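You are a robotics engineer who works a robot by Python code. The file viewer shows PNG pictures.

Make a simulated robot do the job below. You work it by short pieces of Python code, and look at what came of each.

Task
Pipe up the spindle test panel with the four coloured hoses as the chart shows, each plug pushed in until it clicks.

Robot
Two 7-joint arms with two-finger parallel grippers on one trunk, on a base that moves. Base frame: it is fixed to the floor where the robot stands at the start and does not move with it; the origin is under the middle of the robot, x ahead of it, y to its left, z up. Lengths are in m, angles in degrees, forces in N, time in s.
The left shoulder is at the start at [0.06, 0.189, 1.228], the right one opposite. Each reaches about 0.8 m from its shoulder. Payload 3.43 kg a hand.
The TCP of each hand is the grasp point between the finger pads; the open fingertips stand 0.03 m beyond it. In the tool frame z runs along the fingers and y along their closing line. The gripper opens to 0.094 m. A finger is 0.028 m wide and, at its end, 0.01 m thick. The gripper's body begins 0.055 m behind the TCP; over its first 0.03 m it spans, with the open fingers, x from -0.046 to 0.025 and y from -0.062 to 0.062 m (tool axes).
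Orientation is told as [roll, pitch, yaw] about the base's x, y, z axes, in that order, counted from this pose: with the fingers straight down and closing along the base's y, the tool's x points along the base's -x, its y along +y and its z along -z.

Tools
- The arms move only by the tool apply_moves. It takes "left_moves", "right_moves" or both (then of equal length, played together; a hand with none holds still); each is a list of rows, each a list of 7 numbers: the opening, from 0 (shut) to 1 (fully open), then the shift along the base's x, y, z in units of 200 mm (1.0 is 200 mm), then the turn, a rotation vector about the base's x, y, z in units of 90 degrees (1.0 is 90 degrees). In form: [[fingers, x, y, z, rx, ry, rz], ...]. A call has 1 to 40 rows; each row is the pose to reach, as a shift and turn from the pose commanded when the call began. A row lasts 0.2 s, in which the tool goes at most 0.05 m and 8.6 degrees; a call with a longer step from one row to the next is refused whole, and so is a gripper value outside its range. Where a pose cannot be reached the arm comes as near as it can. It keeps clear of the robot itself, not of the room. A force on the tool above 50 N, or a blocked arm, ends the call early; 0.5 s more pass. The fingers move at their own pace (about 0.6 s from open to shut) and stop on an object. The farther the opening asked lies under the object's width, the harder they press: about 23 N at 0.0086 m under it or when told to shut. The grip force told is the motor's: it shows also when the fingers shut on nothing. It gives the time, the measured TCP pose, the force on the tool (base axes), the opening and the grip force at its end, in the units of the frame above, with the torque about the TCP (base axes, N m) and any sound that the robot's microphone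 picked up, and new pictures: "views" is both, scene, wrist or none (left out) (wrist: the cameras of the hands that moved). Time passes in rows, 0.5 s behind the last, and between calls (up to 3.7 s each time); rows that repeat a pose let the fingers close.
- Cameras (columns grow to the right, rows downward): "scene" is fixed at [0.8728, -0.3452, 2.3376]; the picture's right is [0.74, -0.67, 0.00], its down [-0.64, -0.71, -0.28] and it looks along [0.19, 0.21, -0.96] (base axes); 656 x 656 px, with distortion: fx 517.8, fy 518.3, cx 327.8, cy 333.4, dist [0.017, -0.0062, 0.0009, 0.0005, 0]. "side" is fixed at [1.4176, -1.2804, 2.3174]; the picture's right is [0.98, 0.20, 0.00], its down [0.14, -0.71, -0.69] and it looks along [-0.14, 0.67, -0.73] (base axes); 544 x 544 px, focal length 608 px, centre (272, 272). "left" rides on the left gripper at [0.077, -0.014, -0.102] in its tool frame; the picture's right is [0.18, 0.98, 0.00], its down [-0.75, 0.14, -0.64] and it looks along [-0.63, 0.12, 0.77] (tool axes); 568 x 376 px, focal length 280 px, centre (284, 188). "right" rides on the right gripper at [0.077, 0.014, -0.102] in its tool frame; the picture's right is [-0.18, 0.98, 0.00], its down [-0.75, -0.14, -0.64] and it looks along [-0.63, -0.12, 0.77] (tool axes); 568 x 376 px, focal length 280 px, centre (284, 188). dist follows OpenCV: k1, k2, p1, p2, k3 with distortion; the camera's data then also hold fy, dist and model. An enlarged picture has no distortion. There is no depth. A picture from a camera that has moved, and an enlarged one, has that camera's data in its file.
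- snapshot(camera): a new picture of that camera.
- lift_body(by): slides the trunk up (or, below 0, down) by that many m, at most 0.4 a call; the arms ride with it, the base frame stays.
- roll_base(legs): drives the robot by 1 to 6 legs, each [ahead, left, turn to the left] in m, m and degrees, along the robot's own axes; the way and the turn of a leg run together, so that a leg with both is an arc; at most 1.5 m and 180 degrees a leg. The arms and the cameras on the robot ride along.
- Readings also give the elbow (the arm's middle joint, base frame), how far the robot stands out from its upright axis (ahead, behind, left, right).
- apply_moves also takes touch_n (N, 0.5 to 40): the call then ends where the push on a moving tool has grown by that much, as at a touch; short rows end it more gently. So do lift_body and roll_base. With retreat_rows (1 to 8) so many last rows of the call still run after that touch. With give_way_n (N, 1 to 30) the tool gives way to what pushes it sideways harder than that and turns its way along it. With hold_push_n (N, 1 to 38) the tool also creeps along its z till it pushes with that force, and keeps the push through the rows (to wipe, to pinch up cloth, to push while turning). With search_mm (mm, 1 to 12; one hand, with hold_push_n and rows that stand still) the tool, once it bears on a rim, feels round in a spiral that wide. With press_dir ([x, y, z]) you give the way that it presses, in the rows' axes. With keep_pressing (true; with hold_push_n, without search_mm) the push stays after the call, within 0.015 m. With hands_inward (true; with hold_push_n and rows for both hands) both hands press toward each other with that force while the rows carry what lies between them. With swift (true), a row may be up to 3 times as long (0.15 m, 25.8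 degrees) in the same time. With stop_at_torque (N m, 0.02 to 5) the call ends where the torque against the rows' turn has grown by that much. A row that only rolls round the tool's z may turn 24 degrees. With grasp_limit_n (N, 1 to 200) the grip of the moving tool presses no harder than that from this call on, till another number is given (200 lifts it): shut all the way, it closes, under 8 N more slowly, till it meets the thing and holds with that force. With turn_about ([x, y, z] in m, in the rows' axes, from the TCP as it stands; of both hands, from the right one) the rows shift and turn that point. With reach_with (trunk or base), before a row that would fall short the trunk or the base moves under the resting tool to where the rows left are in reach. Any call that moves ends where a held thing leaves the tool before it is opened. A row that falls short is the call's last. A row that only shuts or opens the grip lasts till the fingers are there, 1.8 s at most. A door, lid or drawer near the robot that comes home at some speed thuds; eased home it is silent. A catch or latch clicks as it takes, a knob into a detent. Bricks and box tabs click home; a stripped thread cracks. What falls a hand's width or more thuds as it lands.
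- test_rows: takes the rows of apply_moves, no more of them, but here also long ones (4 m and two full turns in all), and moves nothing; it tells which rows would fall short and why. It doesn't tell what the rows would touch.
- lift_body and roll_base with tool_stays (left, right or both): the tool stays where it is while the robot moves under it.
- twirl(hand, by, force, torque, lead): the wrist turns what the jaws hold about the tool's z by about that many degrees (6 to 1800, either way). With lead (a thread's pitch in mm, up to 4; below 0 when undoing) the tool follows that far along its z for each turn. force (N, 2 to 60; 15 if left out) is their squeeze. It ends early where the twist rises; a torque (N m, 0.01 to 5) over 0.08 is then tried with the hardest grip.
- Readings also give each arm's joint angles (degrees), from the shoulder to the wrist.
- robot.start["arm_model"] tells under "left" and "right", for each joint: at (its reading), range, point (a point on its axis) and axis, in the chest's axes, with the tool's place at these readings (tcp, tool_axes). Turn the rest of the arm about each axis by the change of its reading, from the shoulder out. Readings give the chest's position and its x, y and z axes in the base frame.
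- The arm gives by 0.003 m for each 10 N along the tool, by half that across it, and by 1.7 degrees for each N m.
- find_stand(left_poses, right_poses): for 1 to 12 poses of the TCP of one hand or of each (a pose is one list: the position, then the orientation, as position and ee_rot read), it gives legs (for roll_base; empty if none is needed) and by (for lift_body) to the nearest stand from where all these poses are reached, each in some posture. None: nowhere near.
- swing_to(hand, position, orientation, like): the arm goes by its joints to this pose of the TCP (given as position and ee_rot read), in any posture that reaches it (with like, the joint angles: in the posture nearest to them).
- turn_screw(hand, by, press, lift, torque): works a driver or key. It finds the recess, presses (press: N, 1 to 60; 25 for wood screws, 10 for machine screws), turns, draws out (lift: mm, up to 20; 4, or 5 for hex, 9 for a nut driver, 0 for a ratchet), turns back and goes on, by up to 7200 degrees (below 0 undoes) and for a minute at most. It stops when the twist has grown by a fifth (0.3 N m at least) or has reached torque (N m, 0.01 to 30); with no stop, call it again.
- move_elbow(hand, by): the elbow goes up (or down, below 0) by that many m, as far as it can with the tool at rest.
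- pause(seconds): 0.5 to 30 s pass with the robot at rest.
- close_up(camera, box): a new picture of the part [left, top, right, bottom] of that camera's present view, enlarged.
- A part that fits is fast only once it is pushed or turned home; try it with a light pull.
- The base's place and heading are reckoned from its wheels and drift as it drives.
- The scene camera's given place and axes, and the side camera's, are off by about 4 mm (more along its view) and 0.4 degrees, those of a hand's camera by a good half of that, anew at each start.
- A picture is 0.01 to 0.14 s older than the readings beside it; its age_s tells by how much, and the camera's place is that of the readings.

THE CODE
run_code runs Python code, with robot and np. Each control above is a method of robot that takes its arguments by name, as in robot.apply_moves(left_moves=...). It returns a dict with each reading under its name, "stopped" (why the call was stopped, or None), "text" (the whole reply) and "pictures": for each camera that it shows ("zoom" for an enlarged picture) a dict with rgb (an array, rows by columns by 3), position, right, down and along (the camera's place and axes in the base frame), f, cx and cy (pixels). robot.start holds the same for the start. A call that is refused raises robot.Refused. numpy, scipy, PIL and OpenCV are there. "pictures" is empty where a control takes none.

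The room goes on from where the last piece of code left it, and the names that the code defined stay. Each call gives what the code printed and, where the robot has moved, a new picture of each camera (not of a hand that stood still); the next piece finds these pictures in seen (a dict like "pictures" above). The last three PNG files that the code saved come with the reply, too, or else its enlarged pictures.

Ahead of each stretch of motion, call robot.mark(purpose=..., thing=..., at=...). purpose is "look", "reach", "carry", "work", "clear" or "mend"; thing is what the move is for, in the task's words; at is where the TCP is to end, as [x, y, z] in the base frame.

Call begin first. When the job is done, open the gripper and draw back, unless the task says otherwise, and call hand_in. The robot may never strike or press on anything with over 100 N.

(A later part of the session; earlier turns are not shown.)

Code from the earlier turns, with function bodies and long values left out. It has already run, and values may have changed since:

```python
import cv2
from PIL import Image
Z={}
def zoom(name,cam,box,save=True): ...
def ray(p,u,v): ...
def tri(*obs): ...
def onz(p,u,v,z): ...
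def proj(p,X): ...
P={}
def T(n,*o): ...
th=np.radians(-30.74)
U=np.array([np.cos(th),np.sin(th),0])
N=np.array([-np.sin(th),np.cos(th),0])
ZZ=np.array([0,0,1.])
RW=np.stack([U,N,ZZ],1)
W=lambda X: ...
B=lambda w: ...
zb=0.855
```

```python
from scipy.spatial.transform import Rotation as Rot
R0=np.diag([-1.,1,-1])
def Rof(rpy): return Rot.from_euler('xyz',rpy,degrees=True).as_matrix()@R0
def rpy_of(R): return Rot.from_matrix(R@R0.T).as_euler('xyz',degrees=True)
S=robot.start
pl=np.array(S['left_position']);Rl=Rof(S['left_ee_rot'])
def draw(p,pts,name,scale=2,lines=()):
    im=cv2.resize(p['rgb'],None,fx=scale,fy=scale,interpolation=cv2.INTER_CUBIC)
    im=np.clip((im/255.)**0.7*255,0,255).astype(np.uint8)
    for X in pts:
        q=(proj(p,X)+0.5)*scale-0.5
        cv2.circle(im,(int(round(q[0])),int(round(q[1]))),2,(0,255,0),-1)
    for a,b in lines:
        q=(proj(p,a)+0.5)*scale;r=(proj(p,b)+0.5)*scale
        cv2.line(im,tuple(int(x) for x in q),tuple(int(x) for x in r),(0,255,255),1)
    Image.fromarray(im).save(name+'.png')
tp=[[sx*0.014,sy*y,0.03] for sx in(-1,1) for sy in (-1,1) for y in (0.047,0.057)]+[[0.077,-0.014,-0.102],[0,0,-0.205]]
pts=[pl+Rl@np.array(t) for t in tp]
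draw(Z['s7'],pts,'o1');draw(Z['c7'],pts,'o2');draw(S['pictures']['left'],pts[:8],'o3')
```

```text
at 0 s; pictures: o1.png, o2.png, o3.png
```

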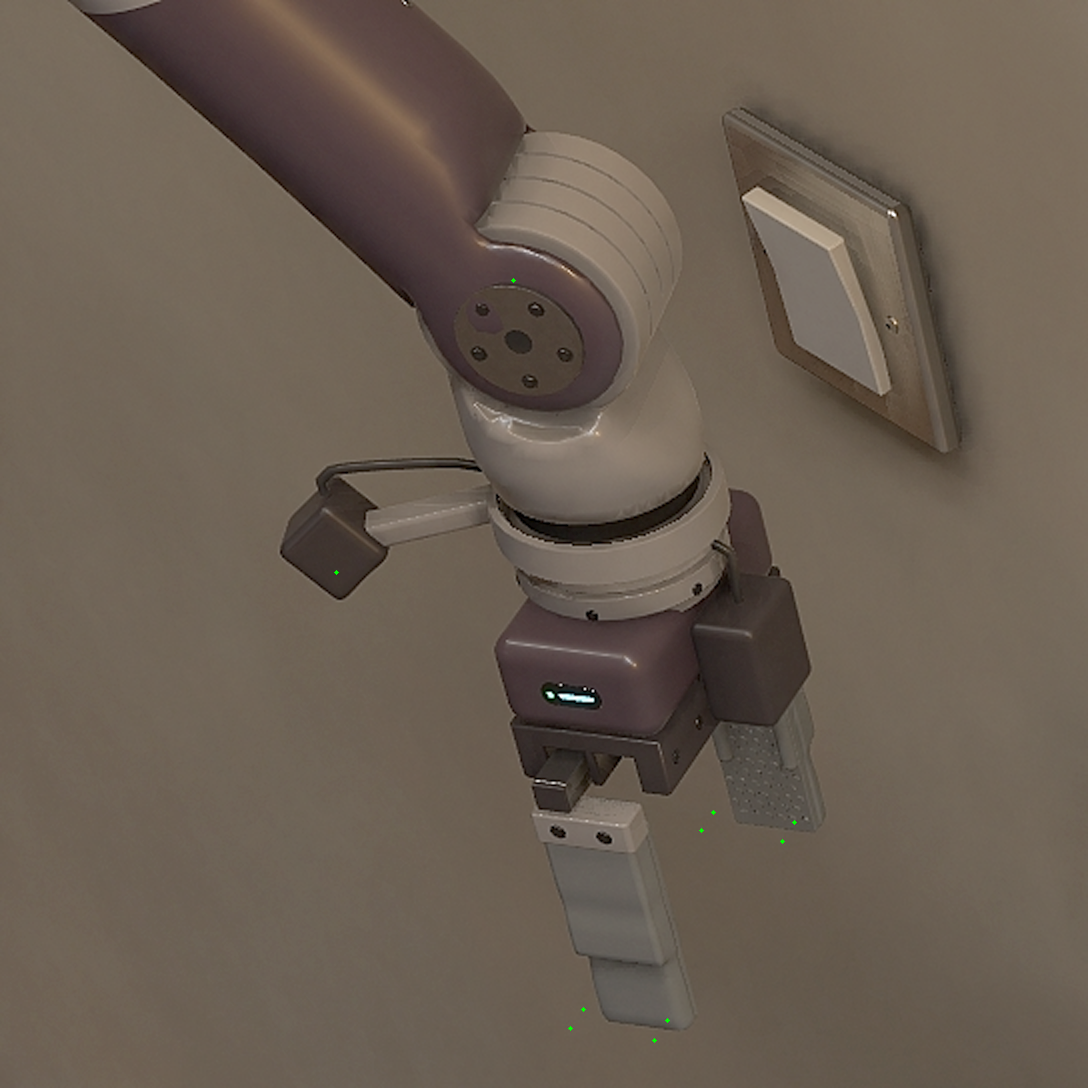

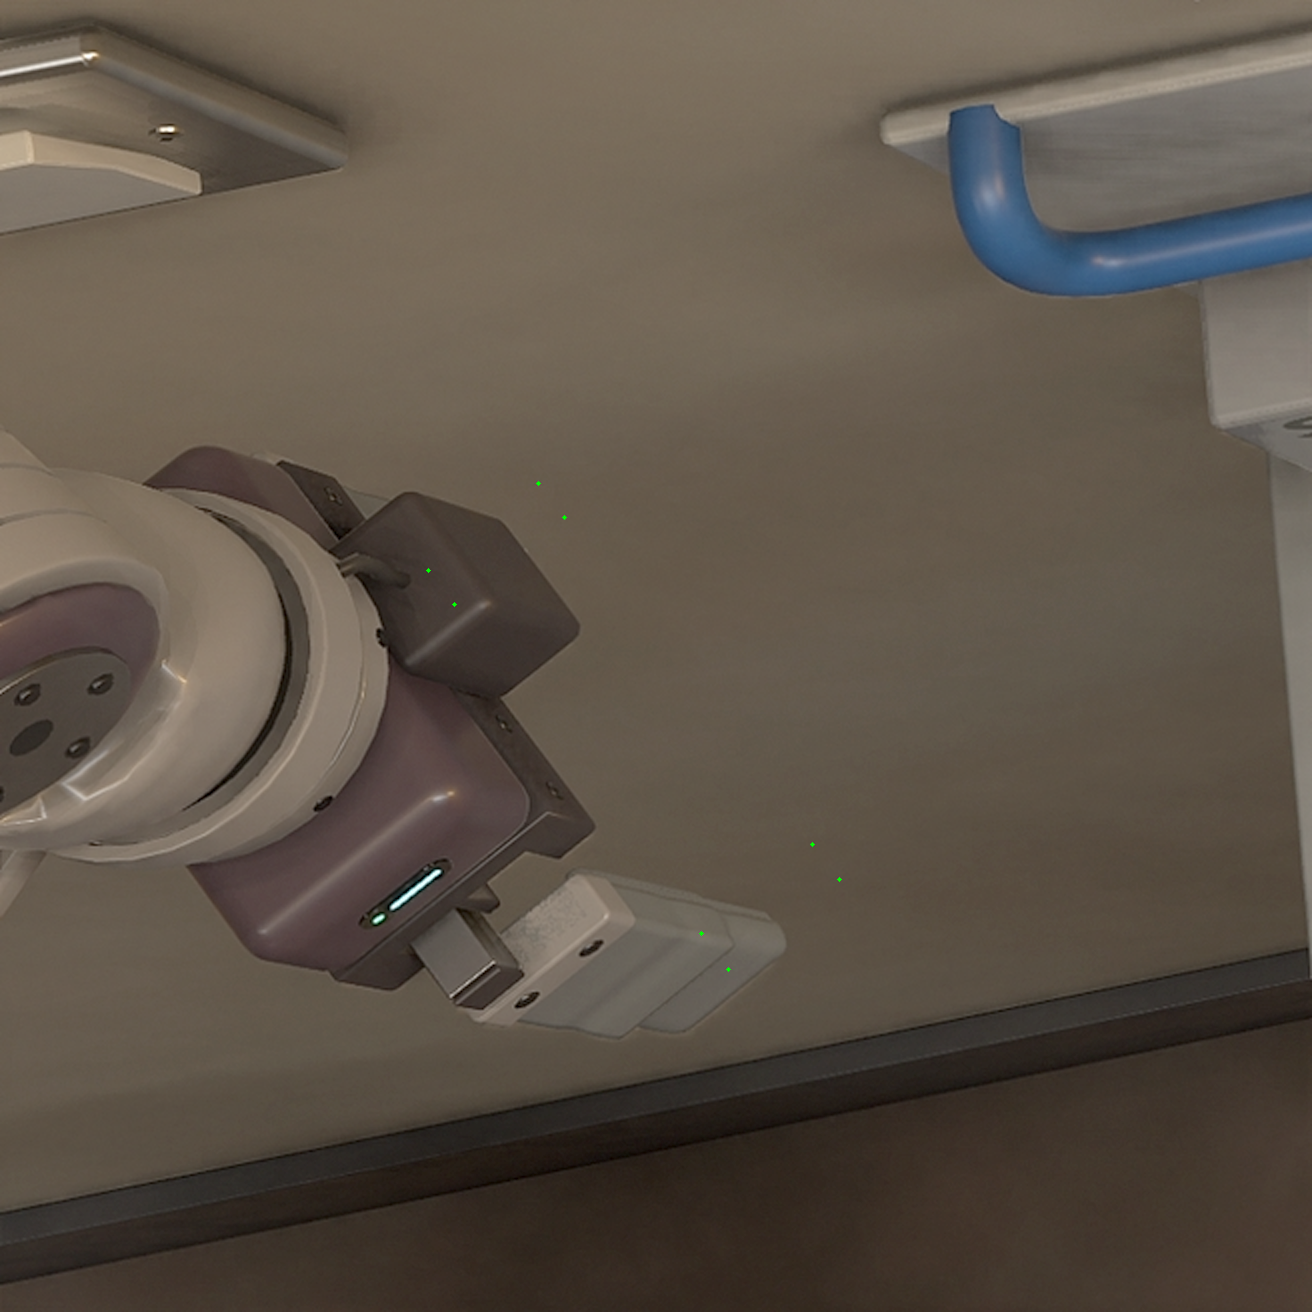

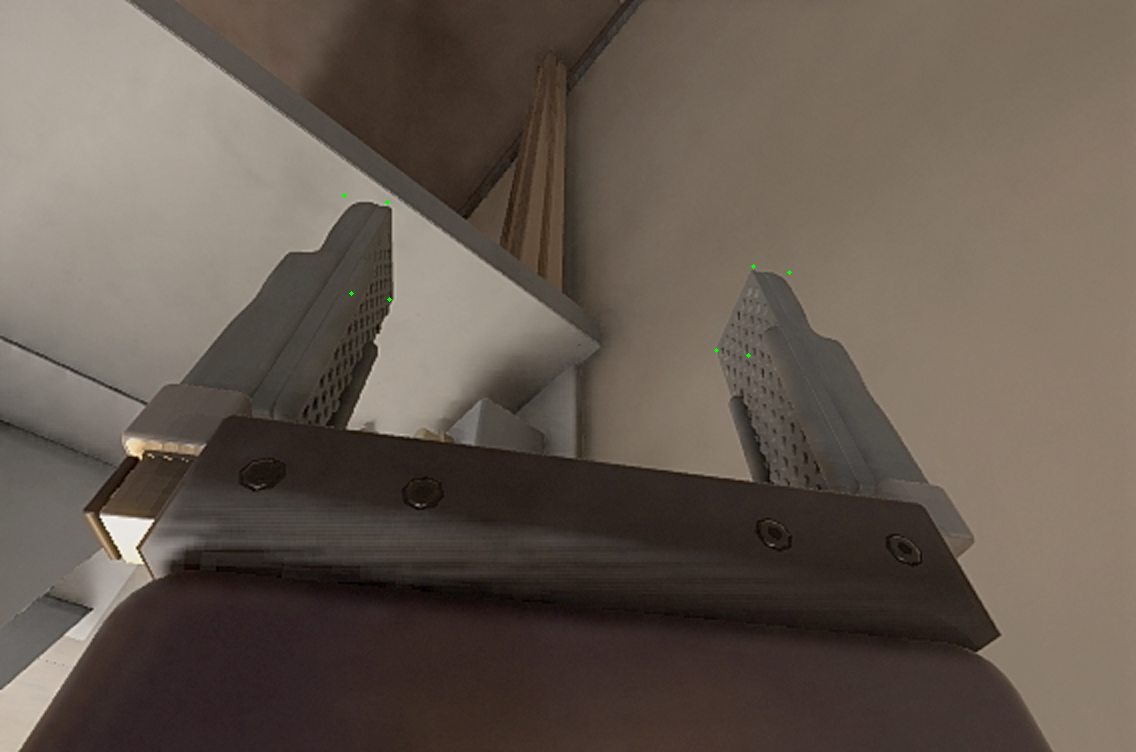

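```python
from scipy.optimize import least_squares
Z['L0']=S['pictures']['left'];Z['R0']=S['pictures']['right'];Z['SC0']=S['pictures']['scene'];Z['SD0']=S['pictures']['side']
camof={k:('scene' if k[0]=='c' else 'side') for k in Z if k[0] in 'cs'}
camof.update(L0='left',R0='right',r1='right',SC0='scene',SD0='side')
OBS={
'blueR_tip':[('c3',561,393),('s3',102,121)],'blueR_back':[('c3',457,412),('s3',31,70)],
'redL_tip':[('c4',68,396),('s3',176,169)],'redL_back':[('c4',174,374),('s3',249,221)],
'grL_tip':[('c4',142,298),('s3',289,171)],'grL_back':[('c4',247,276),('s3',365,222)],
'yeR_tip':[('c4',556,387),('s3',467,461)],'yeR_back':[('c4',451,407),('s3',385,403)],
'redR_tip':[('c5',374,318),('s4',293,284)],'redR_back':[('c5',274,338),('s4',197,214)],
'grR_tip':[('c5',436,223),('s4',426,285)],'grR_back':[('c5',336,242),('s4',329,217)],
'drive':[('c3',286,399),('s2',259,323)],'float':[('c3',418,373),('s2',339,377)],
'panel_tr':[('c3',548,85),('s2',527,160)],
'sp_top_fr':[('c3',482,274),('s2',409,297)],'sp_top_br':[('c3',463,183),('s2',464,253)],'sp_tip':[('c3',332,178),('s2',348,68)],
'reg_top_fr':[('c2',624,231),('s2',171,138)],'reg_top_fl':[('c2',337,290),('s2',17,36)],'reg_knob':[('c2',463,197),('s2',118,30)],
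'val_top_fr':[('c2',219,315),('s1',390,350)],'val_top_fl':[('c1',464,311),('s1',248,256)],'val_btn':[('c2',41,272),('s1',337,226)],
'sup_top_fr':[('c1',366,331),('s1',203,224),('r1',494,293)],'sup_top_fl':[('c1',72,390),('s1',70,137)],
'sign_tl':[('c1',495,574),('s1',63,237)],'sign_tr':[('c3',477,542),('s2',166,253)],'seam_wall':[('c3',558,238),('s3',216,66)],
'ONE':[('r1',521,105),('c1',215,451)],'TWO':[('r1',438,158),('c1',351,424)],
'sup_bot_fr':[('r1',403,154),('c1',436,374),('s1',226,342)],
'bench_fl':[('s8',127,144),('R0',366,103)],
}
FIX=[('s7',pl+Rl@np.array([0.014,-0.057,0.03]),603/2,1020/2),('s7',pl+Rl@np.array([-0.014,-0.057,0.03]),689/2,1032/2),
('s7',pl+Rl@np.array([0.014,0.047,0.03]),736/2,823/2),('s7',pl+Rl@np.array([-0.014,0.047,0.03]),817/2,833/2),
('c7',pl+Rl@np.array([0.014,-0.057,0.03]),680/2,1034/2),('c7',pl+Rl@np.array([-0.014,-0.057,0.03]),790/2,944/2)]
cams=['scene','side','left','right']
CAL={c:np.zeros(6) for c in cams}
def corr(p,x):
    M=np.stack([p['right'],p['down'],p['along']],1)
    M2=M@Rot.from_rotvec(x[3:]).as_matrix()
    q=dict(p);q['position']=p['position']+M@x[:3];q['right'],q['down'],q['along']=M2.T
    return q
names=list(OBS)
groups_z=[[n for n in names if n.endswith('_back') or n in('blueR_tip','redL_tip','grL_tip','yeR_tip','redR_tip','grR_tip')],
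 ['sp_top_fr','sp_top_br','reg_top_fr','reg_top_fl','val_top_fr','val_top_fl','sup_top_fr','sup_top_fl'],['drive','float','ONE','TWO'],['sign_tl','sign_tr'],['seam_wall','bench_fl']]
groups_b=[['sp_top_fr','reg_top_fr','reg_top_fl','val_top_fr','val_top_fl','sup_top_fr','sup_top_fl','sup_bot_fr'],['drive','float','ONE','TWO']]
def resid(x):
    cal={c:x[6*i:6*i+6] for i,c in enumerate(cams)};t=x[24];X=dict(zip(names,x[25:].reshape(-1,3)))
    Zc={k:corr(Z[k],cal[camof[k]]) for k in camof}
    r=[]
    for c in cams:
        s=1 if c in('scene','side') else .55
        r+=list(cal[c][:3]/(0.004*s))+list(cal[c][3:]/np.radians(0.4*s))
    for n in names:
        for k,u,v in OBS[n]: r+=list((proj(Zc[k],X[n])-[u,v])/(1.0 if k in('R0','L0') else 2.0))
    for k,Xf,u,v in FIX: r+=list((proj(Zc[k],Xf)-[u,v])/2.)
    for g in groups_z:
        z=np.array([X[n][2] for n in g]);r+=list((z-z.mean())/0.0015)
    nn=np.array([-np.sin(t),np.cos(t),0])
    for g in groups_b:
        z=np.array([X[n]@nn for n in g]);r+=list((z-z.mean())/0.001)
    return np.array(r)
x0=np.r_[np.zeros(24),th,np.concatenate([tri(*[(Z[k],u,v) for k,u,v in OBS[n]])[0] for n in names])]
sol=least_squares(resid,x0,loss='soft_l1',x_scale=0.01)
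x=sol.x;print(sol.cost,len(sol.fun),np.abs(sol.fun).max())
for i,c in enumerate(cams):CAL[c]=x[6*i:6*i+6];print(c,CAL[c][:3],np.degrees(CAL[c][3:]))
th=x[24];print(np.degrees(th))
U=np.array([np.cos(th),np.sin(th),0]);N=np.array([-np.sin(th),np.cos(th),0]);RW=np.stack([U,N,ZZ],1)
for n,X in zip(names,x[25:].reshape(-1,3)):P[n]=X;print(n,W(X))
```

```text
13.145035218051188 212 2.2792948228447845
scene [ 0.0016 -0.0031  0.0091] [0.2575 0.1527 0.215 ]
side [-0.0005  0.0009 -0.003 ] [-0.0672 -0.2548  0.0421]
left [ 0.  0. -0.] [-0.  0.  0.]
right [ 0.0036 -0.0008 -0.0001] [ 0.0976  0.1238 -0.0816]
-30.652148225005035
blueR_tip [1.108  0.484  0.8665]
blueR_back [1.0554 0.4844 0.8674]
redL_tip [1.1604 0.487  0.8661]
redL_back [1.2135 0.487  0.8662]
grL_tip [1.2075 0.528  0.8661]
grL_back [1.2608 0.5285 0.8663]
yeR_tip [1.3949 0.4436 0.8667]
yeR_back [1.3418 0.4438 0.8665]
redR_tip [1.7424 0.486  0.8667]
redR_back [1.69   0.4864 0.867 ]
grR_tip [1.7891 0.5274 0.8669]
grR_back [1.7373 0.5282 0.8664]
drive [0.9739 0.4909 0.9346]
float [1.0362 0.4907 0.9352]
panel_tr [1.1042 0.5639 1.0964]
sp_top_fr [1.0683 0.5127 1.0061]
sp_top_br [1.0691 0.5561 1.0065]
sp_tip [1.0049 0.5344 1.1201]
reg_top_fr [0.8892 0.513  1.007 ]
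reg_top_fl [0.7613 0.5129 1.0061]
reg_knob [0.8249 0.535  1.0352]
val_top_fr [0.7088 0.5125 1.0057]
val_top_fl [0.5812 0.513  1.0055]
val_btn [0.6449 0.5342 1.0505]
sup_top_fr [0.5386 0.5131 1.006 ]
sup_top_fl [0.4111 0.5128 1.0056]
sign_tl [0.6115 0.3747 1.1241]
sign_tr [1.0306 0.3733 1.1238]
seam_wall [1.1249 0.5638 0.8563]
ONE [0.445  0.4906 0.9355]
TWO [0.5064 0.4906 0.9355]
sup_bot_fr [0.5393 0.5131 0.9086]
bench_fl [0.3628 0.1758 0.8555]
at 0 s; pictures: none, as the robot has not moved
```

```python
def C(p,cam): return corr(p,CAL[cam])
def ZC(k): return corr(Z[k],CAL[camof[k]])
_z=zoom
def zoom(name,cam,box,save=True):
    p=_z(name,cam,box,save);camof[name]=cam;return p
def onb(p,u,v,b):
    o,d=ray(p,u,v);return o+d*(b-o@N)/(d@N)
def ona(p,u,v,a):
    o,d=ray(p,u,v);return o+d*(a-o@U)/(d@U)
for n,(k,u,v) in dict(ONE=('c1',215,451),TWO=('c1',351,424),VIN=('c1',587,376),VIN2=('c2',51,435),VOUT=('c2',186,408),RIN=('c2',439,358),ROUT=('c2',573,331),ROUT2=('c3',36,452),DR=('c3',286,399),FL=('c3',418,373)).items():
    print(n,W(onz(ZC(k),u,v,0.9353)))
for n,(k,u,v) in dict(blueL_tip=('c1',440,450),blueL_col0=('c1',474,445),blueL_col1=('c1',499,440),blueL_back=('c1',551,428),yeL_tip=('c2',513,471),yeL_c0=('c2',548,464),yeL_c1=('c2',572,460),yeL_back=('c2',623,449)).items():
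    print(n,W(onz(ZC(k),u,v,0.8665)))
zb=0.857
for n,(k,u,v) in dict(bench_fl=('s5',29,190),bench_inner=('s5',355,463),sign_bl=('s5',144,248),sign_br=('s5',331,400),plate_br=('s9',448,384),strut=('s9',319,310),deep_fl=('s6',27,291),bench_left=('c1',120,650)).items():
    print(n,W(onz(ZC(k),u,v,zb)))
print('strut edge',W(ona(ZC('s9'),295,270,0.947)))
print('leg foot',W(onz(ZC('s8'),283,472,0)),W(onz(ZC('s8'),272,477,0)))
for z in(0.2,0.25,0.3):print('base corner',z,onz(ZC('s8'),165,300,z),onz(ZC('s8'),75,465,z),onz(ZC('s8'),135,395,z))
print('wheel',onz(ZC('s8'),85,515,0.0),onz(ZC('s8'),70,495,0.075))
zoom('p1','side',[285,322,315,352]);zoom('p2','scene',[445,340,470,365]);zoom('p3','side',[240,272,275,307])
```

```text
ONE [0.4445 0.4909 0.9353]
TWO [0.5061 0.4908 0.9353]
VIN [0.6139 0.4911 0.9353]
VIN2 [0.6138 0.4912 0.9353]
VOUT [0.676  0.4912 0.9353]
RIN [0.7933 0.4909 0.9353]
ROUT [0.8559 0.491  0.9353]
ROUT2 [0.8556 0.4899 0.9353]
DR [0.9737 0.4913 0.9353]
FL [1.0363 0.4911 0.9353]
blueL_tip [0.5253 0.4864 0.8665]
blueL_col0 [0.5414 0.4855 0.8665]
blueL_col1 [0.5534 0.4855 0.8665]
blueL_back [0.5783 0.4863 0.8665]
yeL_tip [0.8122 0.446  0.8665]
yeL_c0 [0.8292 0.4459 0.8665]
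yeL_c1 [0.8408 0.4455 0.8665]
yeL_back [0.8656 0.4458 0.8665]
bench_fl [0.3668 0.1797 0.857 ]
bench_inner [1.1237 0.1786 0.857 ]
sign_bl [0.6051 0.2266 0.857 ]
sign_br [1.0257 0.2264 0.857 ]
plate_br [1.0281 0.4155 0.857 ]
strut [0.9451 0.4058 0.857 ]
deep_fl [ 1.1257 -0.0359  0.857 ]
bench_left [0.3645 0.4246 0.857 ]
strut edge [0.947  0.3911 0.9033]
leg foot [0.4221 0.2136 0.    ] [0.4155 0.1934 0.    ]
base corner 0.2 [0.2018 0.1647 0.2   ] [ 0.2022 -0.1967  0.2   ] [ 0.2399 -0.044   0.2   ]
base corner 0.25 [0.2305 0.1305 0.25  ] [ 0.2309 -0.2224  0.25  ] [ 0.2677 -0.0733  0.25  ]
base corner 0.3 [0.2592 0.0964 0.3   ] [ 0.2596 -0.248   0.3   ] [ 0.2954 -0.1025  0.3   ]
wheel [ 0.1538 -0.1869  0.    ] [ 0.1503 -0.1909  0.075 ]
at 0 s; pictures: p1.png, p2.png, p3.png
```

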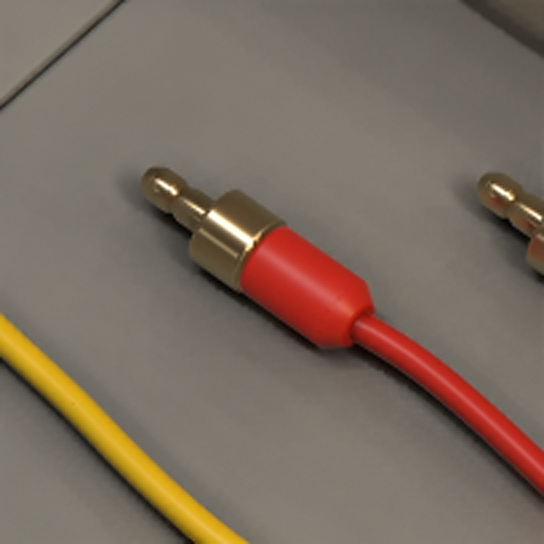

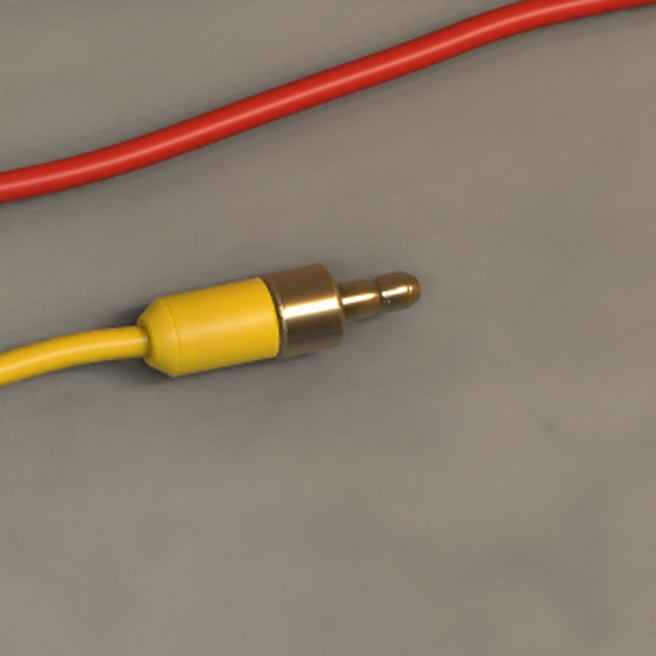

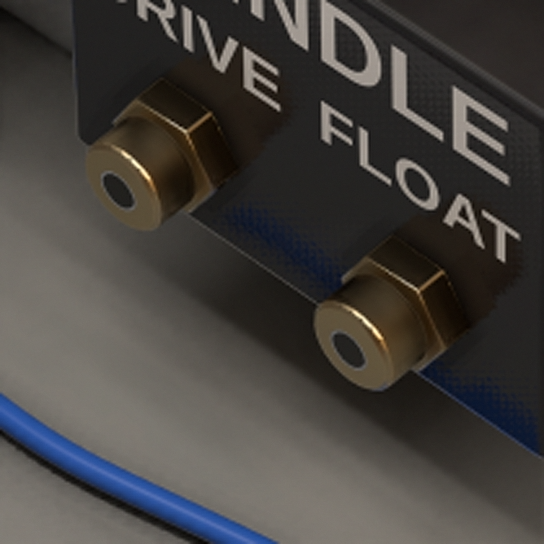

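```python
def toolpt(X): return Rl.T@(X-pl)
def on_tool(p,u,v,ax,val):
    o,d=ray(p,u,v);o=toolpt(o);d=Rl.T@d
    return o+d*(val-o[ax])/d[ax]
L0=Z['L0']
for u,v in[(228,416),(922,504),(137,545),(999,636),(178,385),(125,435),(940,487),(973,540),(85,510),(285,254),(835,341),(390,208),(755,272)]:
    print((u,v),'x=.025',on_tool(L0,u/2-.25,v/2-.25,0,0.025),'x=.014',on_tool(L0,u/2-.25,v/2-.25,0,0.014))
def boxlines(c,Rb,h):
    import itertools
    V={s:c+Rb@(np.array(s)*h) for s in itertools.product((-1,1),repeat=3)}
    return [(V[s],V[t]) for s in V for t in V if s<t and sum(a!=b for a,b in zip(s,t))==1]
def tb(lo,hi):
    lo=np.array(lo);hi=np.array(hi);return boxlines(pl+Rl@((lo+hi)/2),Rl,(hi-lo)/2)
def circ(c,ax,r,n=24):
    ax=ax/np.linalg.norm(ax);e=np.cross(ax,[0.3,0.5,0.1]);e/=np.linalg.norm(e);f=np.cross(ax,e)
    q=[c+r*(np.cos(t)*e+np.sin(t)*f) for t in np.linspace(0,2*np.pi,n+1)];return list(zip(q[:-1],q[1:]))
Mc=np.stack([L0['right'],L0['down'],L0['along']],1)
ln=boxlines(L0['position']-0.012*L0['along'],Mc,np.array([.011,.011,.011]))
ln+=tb([-.025,-.05,-.10],[.025,.05,-.055])+tb([-.046,-.017,-.105],[-.025,.017,-.068])
ln+=circ(pl+Rl@[0,0,-0.125],Rl[:,2],0.037)
wy=np.array([-0.1583,0.9874,0]);wc=pl+Rl@[0,0,-0.205]
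ln+=circ(wc-0.03*wy,wy,0.03)+circ(wc+0.03*wy,wy,0.03)
fa=np.array([-0.6061,-0.0973,0.7894])
for s in(0.05,0.1,0.15):ln+=circ(wc+s*fa,fa,0.032)
draw(ZC('s7'),pts,'o1',lines=ln);draw(ZC('c7'),pts,'o2',lines=ln)
```

```text
(228, 416) x=.025 [ 0.025  -0.0438 -0.055 ] x=.014 [ 0.014  -0.0503 -0.045 ]
(922, 504) x=.025 [ 0.025   0.0434 -0.0551] x=.014 [ 0.014   0.0557 -0.0452]
(137, 545) x=.025 [ 0.025  -0.0442 -0.0719] x=.014 [ 0.014  -0.0508 -0.0656]
(999, 636) x=.025 [ 0.025   0.0432 -0.0727] x=.014 [ 0.014   0.0555 -0.0665]
(178, 385) x=.025 [ 0.025  -0.0511 -0.0511] x=.014 [ 0.014  -0.0592 -0.0403]
(125, 435) x=.025 [ 0.025  -0.0522 -0.0595] x=.014 [ 0.014  -0.0605 -0.0505]
(940, 487) x=.025 [ 0.025   0.048  -0.0516] x=.014 [ 0.014   0.0613 -0.0409]
(973, 540) x=.025 [ 0.025   0.0478 -0.0601] x=.014 [ 0.014   0.0611 -0.0512]
(85, 510) x=.025 [ 0.025  -0.0504 -0.0689] x=.014 [ 0.014  -0.0583 -0.0619]
(285, 254) x=.025 [ 0.025  -0.0511 -0.0186] x=.014 [ 0.014  -0.0592 -0.0007]
(835, 341) x=.025 [ 0.025   0.0455 -0.0183] x=.014 [ 0.014   0.0582 -0.0004]
(390, 208) x=.025 [ 0.025  -0.0399  0.0044] x=.014 [ 0.014  -0.0455  0.0272]
(755, 272) x=.025 [0.025  0.0359 0.004 ] x=.014 [0.014  0.0466 0.0267]
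at 0 s; pictures: o1.png, o2.png
```

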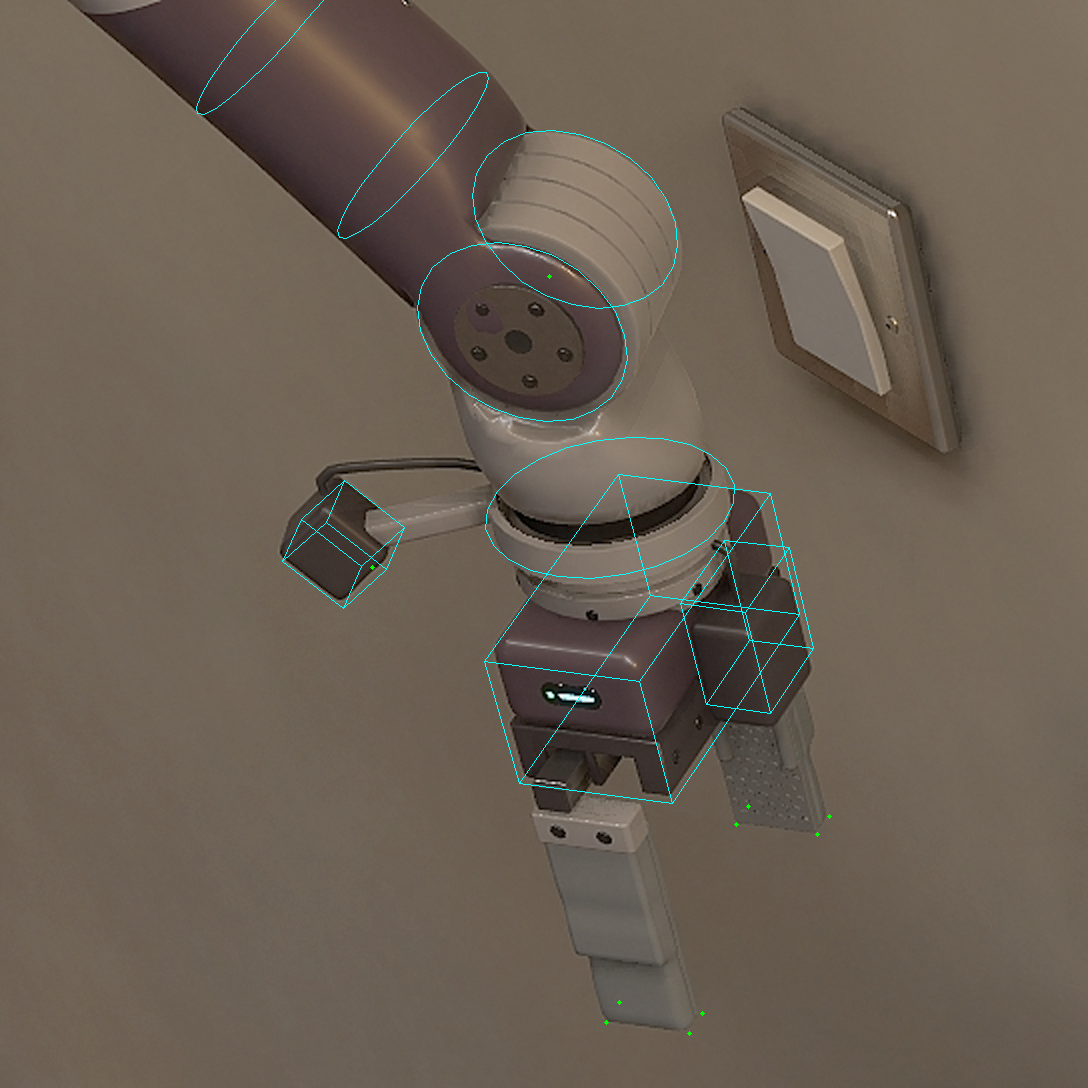

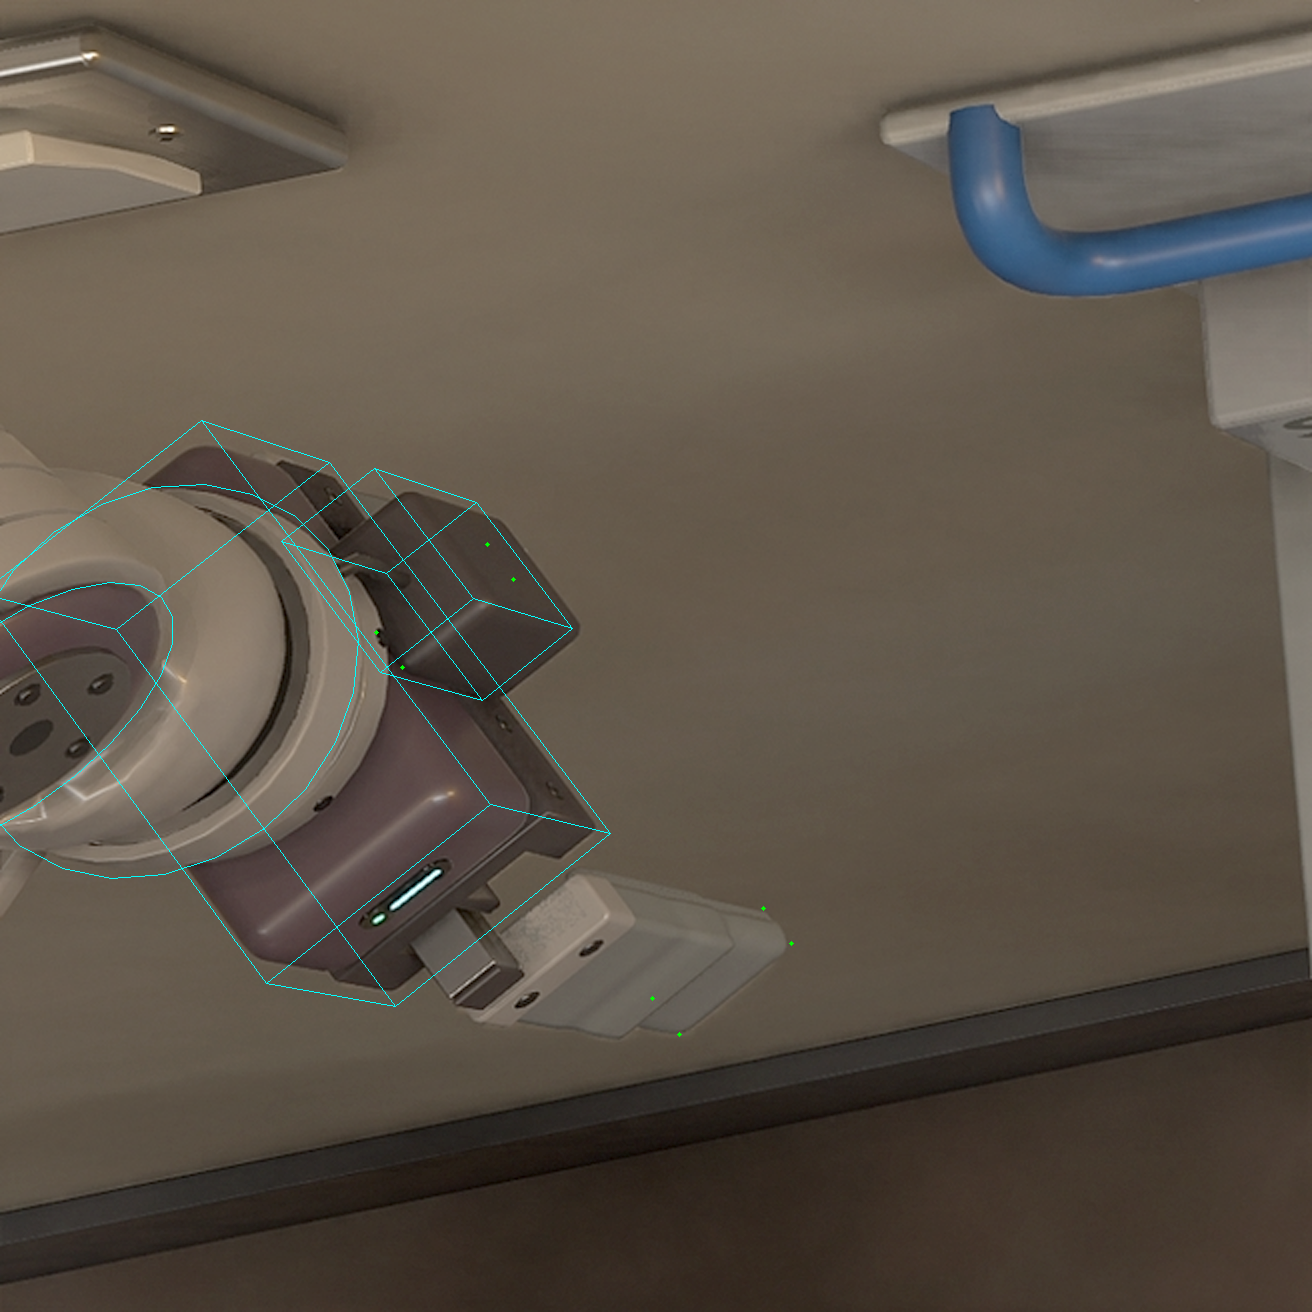

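```python
import itertools
ZB=0.8585;ZP=0.9353;BP=0.491
PORT=dict(ONE=0.4445,TWO=0.5063,VIN=0.6139,VOUT=0.676,RIN=0.7935,ROUT=0.8557,DRIVE=0.974,FLOAT=1.0362)
ENV=[]
def ebox(n,lo,hi): lo=np.array(lo,float);hi=np.array(hi,float);ENV.append((n,'box',(lo+hi)/2,np.eye(3),(hi-lo)/2))
def eslab(n,a0,a1,p,q,t):
    p=np.array([0,*p]);q=np.array([0,*q]);d=(q-p);L=np.linalg.norm(d);d/=L;x=np.array([1.,0,0]);nn=np.cross(x,d)
    c=(p+q)/2;c[0]=(a0+a1)/2;ENV.append((n,'box',c,np.stack([x,d,nn],1),np.array([(a1-a0)/2,L/2,t/2])))
def ecyl(n,p,q,r):
    p=np.array(p,float);q=np.array(q,float);L=np.linalg.norm(q-p);ENV.append((n,'cyl',(p+q)/2,(q-p)/L,np.array([r,L/2])))
ebox('bench',[.364,.178,ZB-.035],[1.125,.57,ZB]);ebox('bench2',[1.124,-.037,ZB-.035],[2.4,.57,ZB])
ebox('wall',[-1,.566,0],[3,.7,2.5]);ebox('panel',[.37,.556,ZB],[1.105,.57,1.097]);ebox('chart',[.4,.563,1.13],[1.1,.57,1.5])
for n,c in dict(sup=.475,val=.645,reg=.825,spi=1.005).items(): ebox('blk_'+n,[c-.064,.513,.908],[c+.064,.56,1.006])
for n,a in PORT.items(): ecyl('port_'+n,[a,BP,ZP],[a,.513,ZP],.011);ecyl('hex_'+n,[a,.503,ZP],[a,.513,ZP],.0135)
ecyl('btn',[.645,.535,1.0],[.645,.535,1.051],.008);ecyl('btn0',[.645,.535,1.0],[.645,.535,1.02],.013)
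ecyl('knob',[.825,.535,1.0],[.825,.535,1.036],.016)
ecyl('spindle',[1.005,.535,1.0],[1.005,.535,1.068],.023);ecyl('shaft',[1.005,.535,1.0],[1.005,.535,1.121],.009)
ecyl('pipe',[.475,.535,1.0],[.475,.535,1.055],.008);ecyl('pipe2',[.475,.535,1.052],[.38,.535,1.052],.009);ecyl('pipe3',[.385,.535,1.05],[.385,.55,1.11],.012)
eslab('sign',.607,1.031,(.2285,ZB),(.375,1.1235),.005)
eslab('strut',.69,.947,(.405,ZB),(.339,1.063),.005)
ebox('plate',[.607,.227,ZB-.01],[1.03,.417,ZB+.003])
ebox('spars',[1.17,.17,ZB],[1.56,.32,ZB+.07]);ebox('jig',[1.14,-.03,ZB],[1.6,.2,ZB+.1]);ebox('ribs',[1.62,.26,ZB],[1.82,.45,ZB+.06])
ebox('switch',[.13,.545,1.05],[.25,.57,1.22])
def sdf(e,X):
    n,t,c,R,h=e
    if t=='box':
        q=np.abs((X-c)@R)-h
    else:
        d=X-c;ax=d@R;q=np.stack([np.linalg.norm(d-ax[:,None]*R,axis=1)-h[0],np.abs(ax)-h[1]],1)
    return np.linalg.norm(np.maximum(q,0),axis=1)+np.minimum(q.max(1),0)
def boxpts(lo,hi,st=0.008):
    g=[np.linspace(l,h,max(2,int(np.ceil((h-l)/st))+1)) for l,h in zip(lo,hi)]
    X=np.array(np.meshgrid(*g,indexing='ij')).reshape(3,-1).T
    m=np.any(np.isclose(X,lo)|np.isclose(X,hi),axis=1);return X[m]
def cylpts(p,q,r,st=0.008):
    p=np.array(p,float);q=np.array(q,float);L=np.linalg.norm(q-p);ax=(q-p)/L
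    e=np.cross(ax,[0.31,0.52,0.13]);e/=np.linalg.norm(e);f=np.cross(ax,e)
    t=np.linspace(0,2*np.pi,max(8,int(2*np.pi*r/st)),endpoint=False);ring=r*(np.outer(np.cos(t),e)+np.outer(np.sin(t),f))
    return np.concatenate([p+s*ax+ring for s in np.linspace(0,L,max(2,int(L/st)+1))])
from functools import lru_cache
@lru_cache(None)
def handpts(side,w):
    s=-1 if side=='left' else 1;w=w/2000
    Mc=np.array([[-.18*s,.98,0],[-.75,-.14*s,-.64],[-.63,-.12*s,.77]]).T
    cam=np.array([.077,.014*s,-.102])-.012*Mc[:,2]+boxpts([-.011]*3,[.011]*3)@Mc.T
    D=dict(cam=np.r_[cam,cylpts([.035,0,-.122],[.08,.015*s,-.113],.005),[[.092,.016*s,-.131]]],
     body=boxpts([-.025,-.046,-.1],[.025,.046,-.055]),box=boxpts([-.046,-.017,-.1],[-.025,.017,-.064]),
     flange=cylpts([0,0,-.1],[0,0,-.14],.037),neck=cylpts([0,0,-.14],[0,0,-.205],.035))
    f=np.r_[boxpts([-.014,w,0],[.014,w+.010,.03],.005),boxpts([-.015,w,-.062],[.015,w+.015,0])]
    D['fing']=np.r_[f,f*[1,-1,1]]
    return D
def clear(parts,skip=(),top=3):
    out=[]
    for pn,X in parts.items():
        c=X.mean(0,keepdims=True);rad=np.linalg.norm(X-c,axis=1).max()
        for e in ENV:
            if (pn,e[0]) in skip or e[0] in skip: continue
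            if sdf(e,c)[0]-rad>0.04: continue
            out.append((round(float(sdf(e,X).min())*1000,1),pn,e[0]))
    out.sort();return out[:top]
def hand_parts(side,p,R,w): return {k:p+v@R.T for k,v in handpts(side,int(round(w*1000))).items()}
def RA(phi,rho):  # insertion frame in wall axes: camera toward the robot; phi leans the wrist to the wall, rho to +a
    Rb=np.array([[0,-1,0],[-1,0,0],[0,0,-1.]]).T
    return Rot.from_euler('y',rho,degrees=True).as_matrix()@Rot.from_euler('x',-phi,degrees=True).as_matrix()@Rb
print(np.linalg.det(RA(0,0)),RA(5,10))
ZG=0.023
for side in('left','right'):
  for pn,a in PORT.items():
    best=[]
    for phi in(0,3,5,7):
      for rho in(-15,-8,0,8,15):
        R=RA(phi,rho);cs=[]
        for back in(0,0.020):
            g=np.array([a,BP-0.018-back,ZP]);p=g-R@[0,0,ZG]
            cs+=clear(hand_parts(side,p,R,.016),skip=(('fing','port_'+pn),))
        cs.sort();best.append((cs[0][0],phi,rho,cs[:2]))
    z0=[b for b in best if b[2]==0];z0.sort(reverse=True);best.sort(reverse=True);print(side,pn,best[0],'| rho0',z0[0])
```

```text
1.0 [[ 0.0151 -0.9848 -0.173 ]
 [-0.9962  0.     -0.0872]
 [ 0.0858  0.1736 -0.9811]]
left ONE (7.0, 0, 15, [(7.0, 'box', 'pipe2'), (8.0, 'box', 'pipe')]) | rho0 (7.0, 0, 0, [(7.0, 'box', 'pipe2'), (12.9, 'box', 'pipe')])
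left TWO (13.5, 0, 0, [(13.5, 'box', 'pipe'), (15.9, 'box', 'pipe2')]) | rho0 (13.5, 0, 0, [(13.5, 'box', 'pipe'), (15.9, 'box', 'pipe2')])
left VIN (8.4, 5, -8, [(8.4, 'body', 'blk_val'), (8.8, 'box', 'blk_val')]) | rho0 (5.2, 3, 0, [(5.2, 'box', 'btn0'), (6.0, 'cam', 'sign')])
left VOUT (8.3, 5, 8, [(8.3, 'body', 'blk_val'), (8.8, 'box', 'blk_val')]) | rho0 (5.1, 3, 0, [(5.1, 'box', 'btn0'), (6.0, 'cam', 'sign')])
left RIN (8.4, 5, -8, [(8.4, 'body', 'blk_reg'), (8.8, 'box', 'blk_reg')]) | rho0 (2.1, 3, 0, [(2.1, 'box', 'knob'), (6.0, 'cam', 'sign')])
left ROUT (8.3, 5, 8, [(8.3, 'body', 'blk_reg'), (8.8, 'box', 'blk_reg')]) | rho0 (1.8, 0, 0, [(1.8, 'cam', 'sign'), (5.1, 'box', 'knob')])
left DRIVE (7.3, 3, -15, [(7.3, 'cam', 'sign'), (8.3, 'box', 'blk_spi')]) | rho0 (-1.7, 0, 0, [(-1.7, 'box', 'spindle'), (1.8, 'cam', 'sign')])
left FLOAT (10.7, 0, 15, [(10.7, 'box', 'blk_spi'), (14.6, 'body', 'spindle')]) | rho0 (-1.6, 0, 0, [(-1.6, 'box', 'spindle'), (9.5, 'flange', 'spindle')])
right ONE (7.0, 0, 15, [(7.0, 'box', 'pipe2'), (8.0, 'box', 'pipe')]) | rho0 (7.0, 0, 0, [(7.0, 'box', 'pipe2'), (12.9, 'box', 'pipe')])
right TWO (13.5, 0, 0, [(13.5, 'box', 'pipe'), (15.9, 'box', 'pipe2')]) | rho0 (13.5, 0, 0, [(13.5, 'box', 'pipe'), (15.9, 'box', 'pipe2')])
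right VIN (13.1, 0, -8, [(13.1, 'box', 'blk_val'), (15.4, 'body', 'blk_val')]) | rho0 (5.2, 3, 0, [(5.2, 'box', 'btn0'), (6.0, 'cam', 'sign')])
right VOUT (8.3, 5, 8, [(8.3, 'body', 'blk_val'), (8.8, 'box', 'blk_val')]) | rho0 (5.1, 3, 0, [(5.1, 'box', 'btn0'), (6.0, 'cam', 'sign')])
right RIN (8.4, 5, -8, [(8.4, 'body', 'blk_reg'), (8.8, 'box', 'blk_reg')]) | rho0 (2.1, 3, 0, [(2.1, 'box', 'knob'), (6.0, 'cam', 'sign')])
right ROUT (8.3, 5, 8, [(8.3, 'body', 'blk_reg'), (8.8, 'box', 'blk_reg')]) | rho0 (1.8, 0, 0, [(1.8, 'cam', 'sign'), (5.1, 'box', 'knob')])
right DRIVE (8.3, 3, -15, [(8.3, 'box', 'blk_spi'), (9.3, 'cam', 'sign')]) | rho0 (-1.7, 0, 0, [(-1.7, 'box', 'spindle'), (1.8, 'cam', 'sign')])
right FLOAT (10.7, 0, 15, [(10.7, 'box', 'blk_spi'), (12.9, 'cam', 'sign')]) | rho0 (-1.6, 0, 0, [(-1.6, 'box', 'spindle'), (1.8, 'cam', 'sign')])
at 0 s; pictures: none, as the robot has not moved
```

```python
def grid(k,name):
    p=ZC(k);im=cv2.resize(p['rgb'],None,fx=2,fy=2,interpolation=cv2.INTER_CUBIC)
    im=np.clip((im/255.)**0.5*255,0,255).astype(np.uint8)
    for a in np.arange(-.25,1.6,.25):
        for b in np.arange(-1,.6,.25):
            q=proj(p,B([a,b,0]))*2
            if 0<q[0]<im.shape[1] and 0<q[1]<im.shape[0]:
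                cv2.circle(im,(int(q[0]),int(q[1])),3,(0,255,0),-1);cv2.putText(im,f'{a:.2f},{b:.2f}',(int(q[0])+4,int(q[1])),0,0.4,(0,255,255),1)
    Image.fromarray(im).save(name+'.png')
grid('SC0','g1');grid('SD0','g2')
im=Z['R0']['rgb'];Image.fromarray(np.clip((cv2.resize(im,None,fx=2,fy=2,interpolation=cv2.INTER_CUBIC)/255.)**0.5*255,0,255).astype(np.uint8)).save('g3.png')
print(W(onz(ZC('R0'),318,19,0)),W(onz(ZC('R0'),390,52,0)),W(onz(ZC('R0'),217,165,0)),W(onz(ZC('L0'),276,30,0)))
```

```text
[0.396  0.2162 0.    ] [0.4012 0.5245 0.    ] [1.1611 0.0013 0.    ] [0.3961 0.5275 0.    ]
at 0 s; pictures: g1.png, g2.png, g3.png
```

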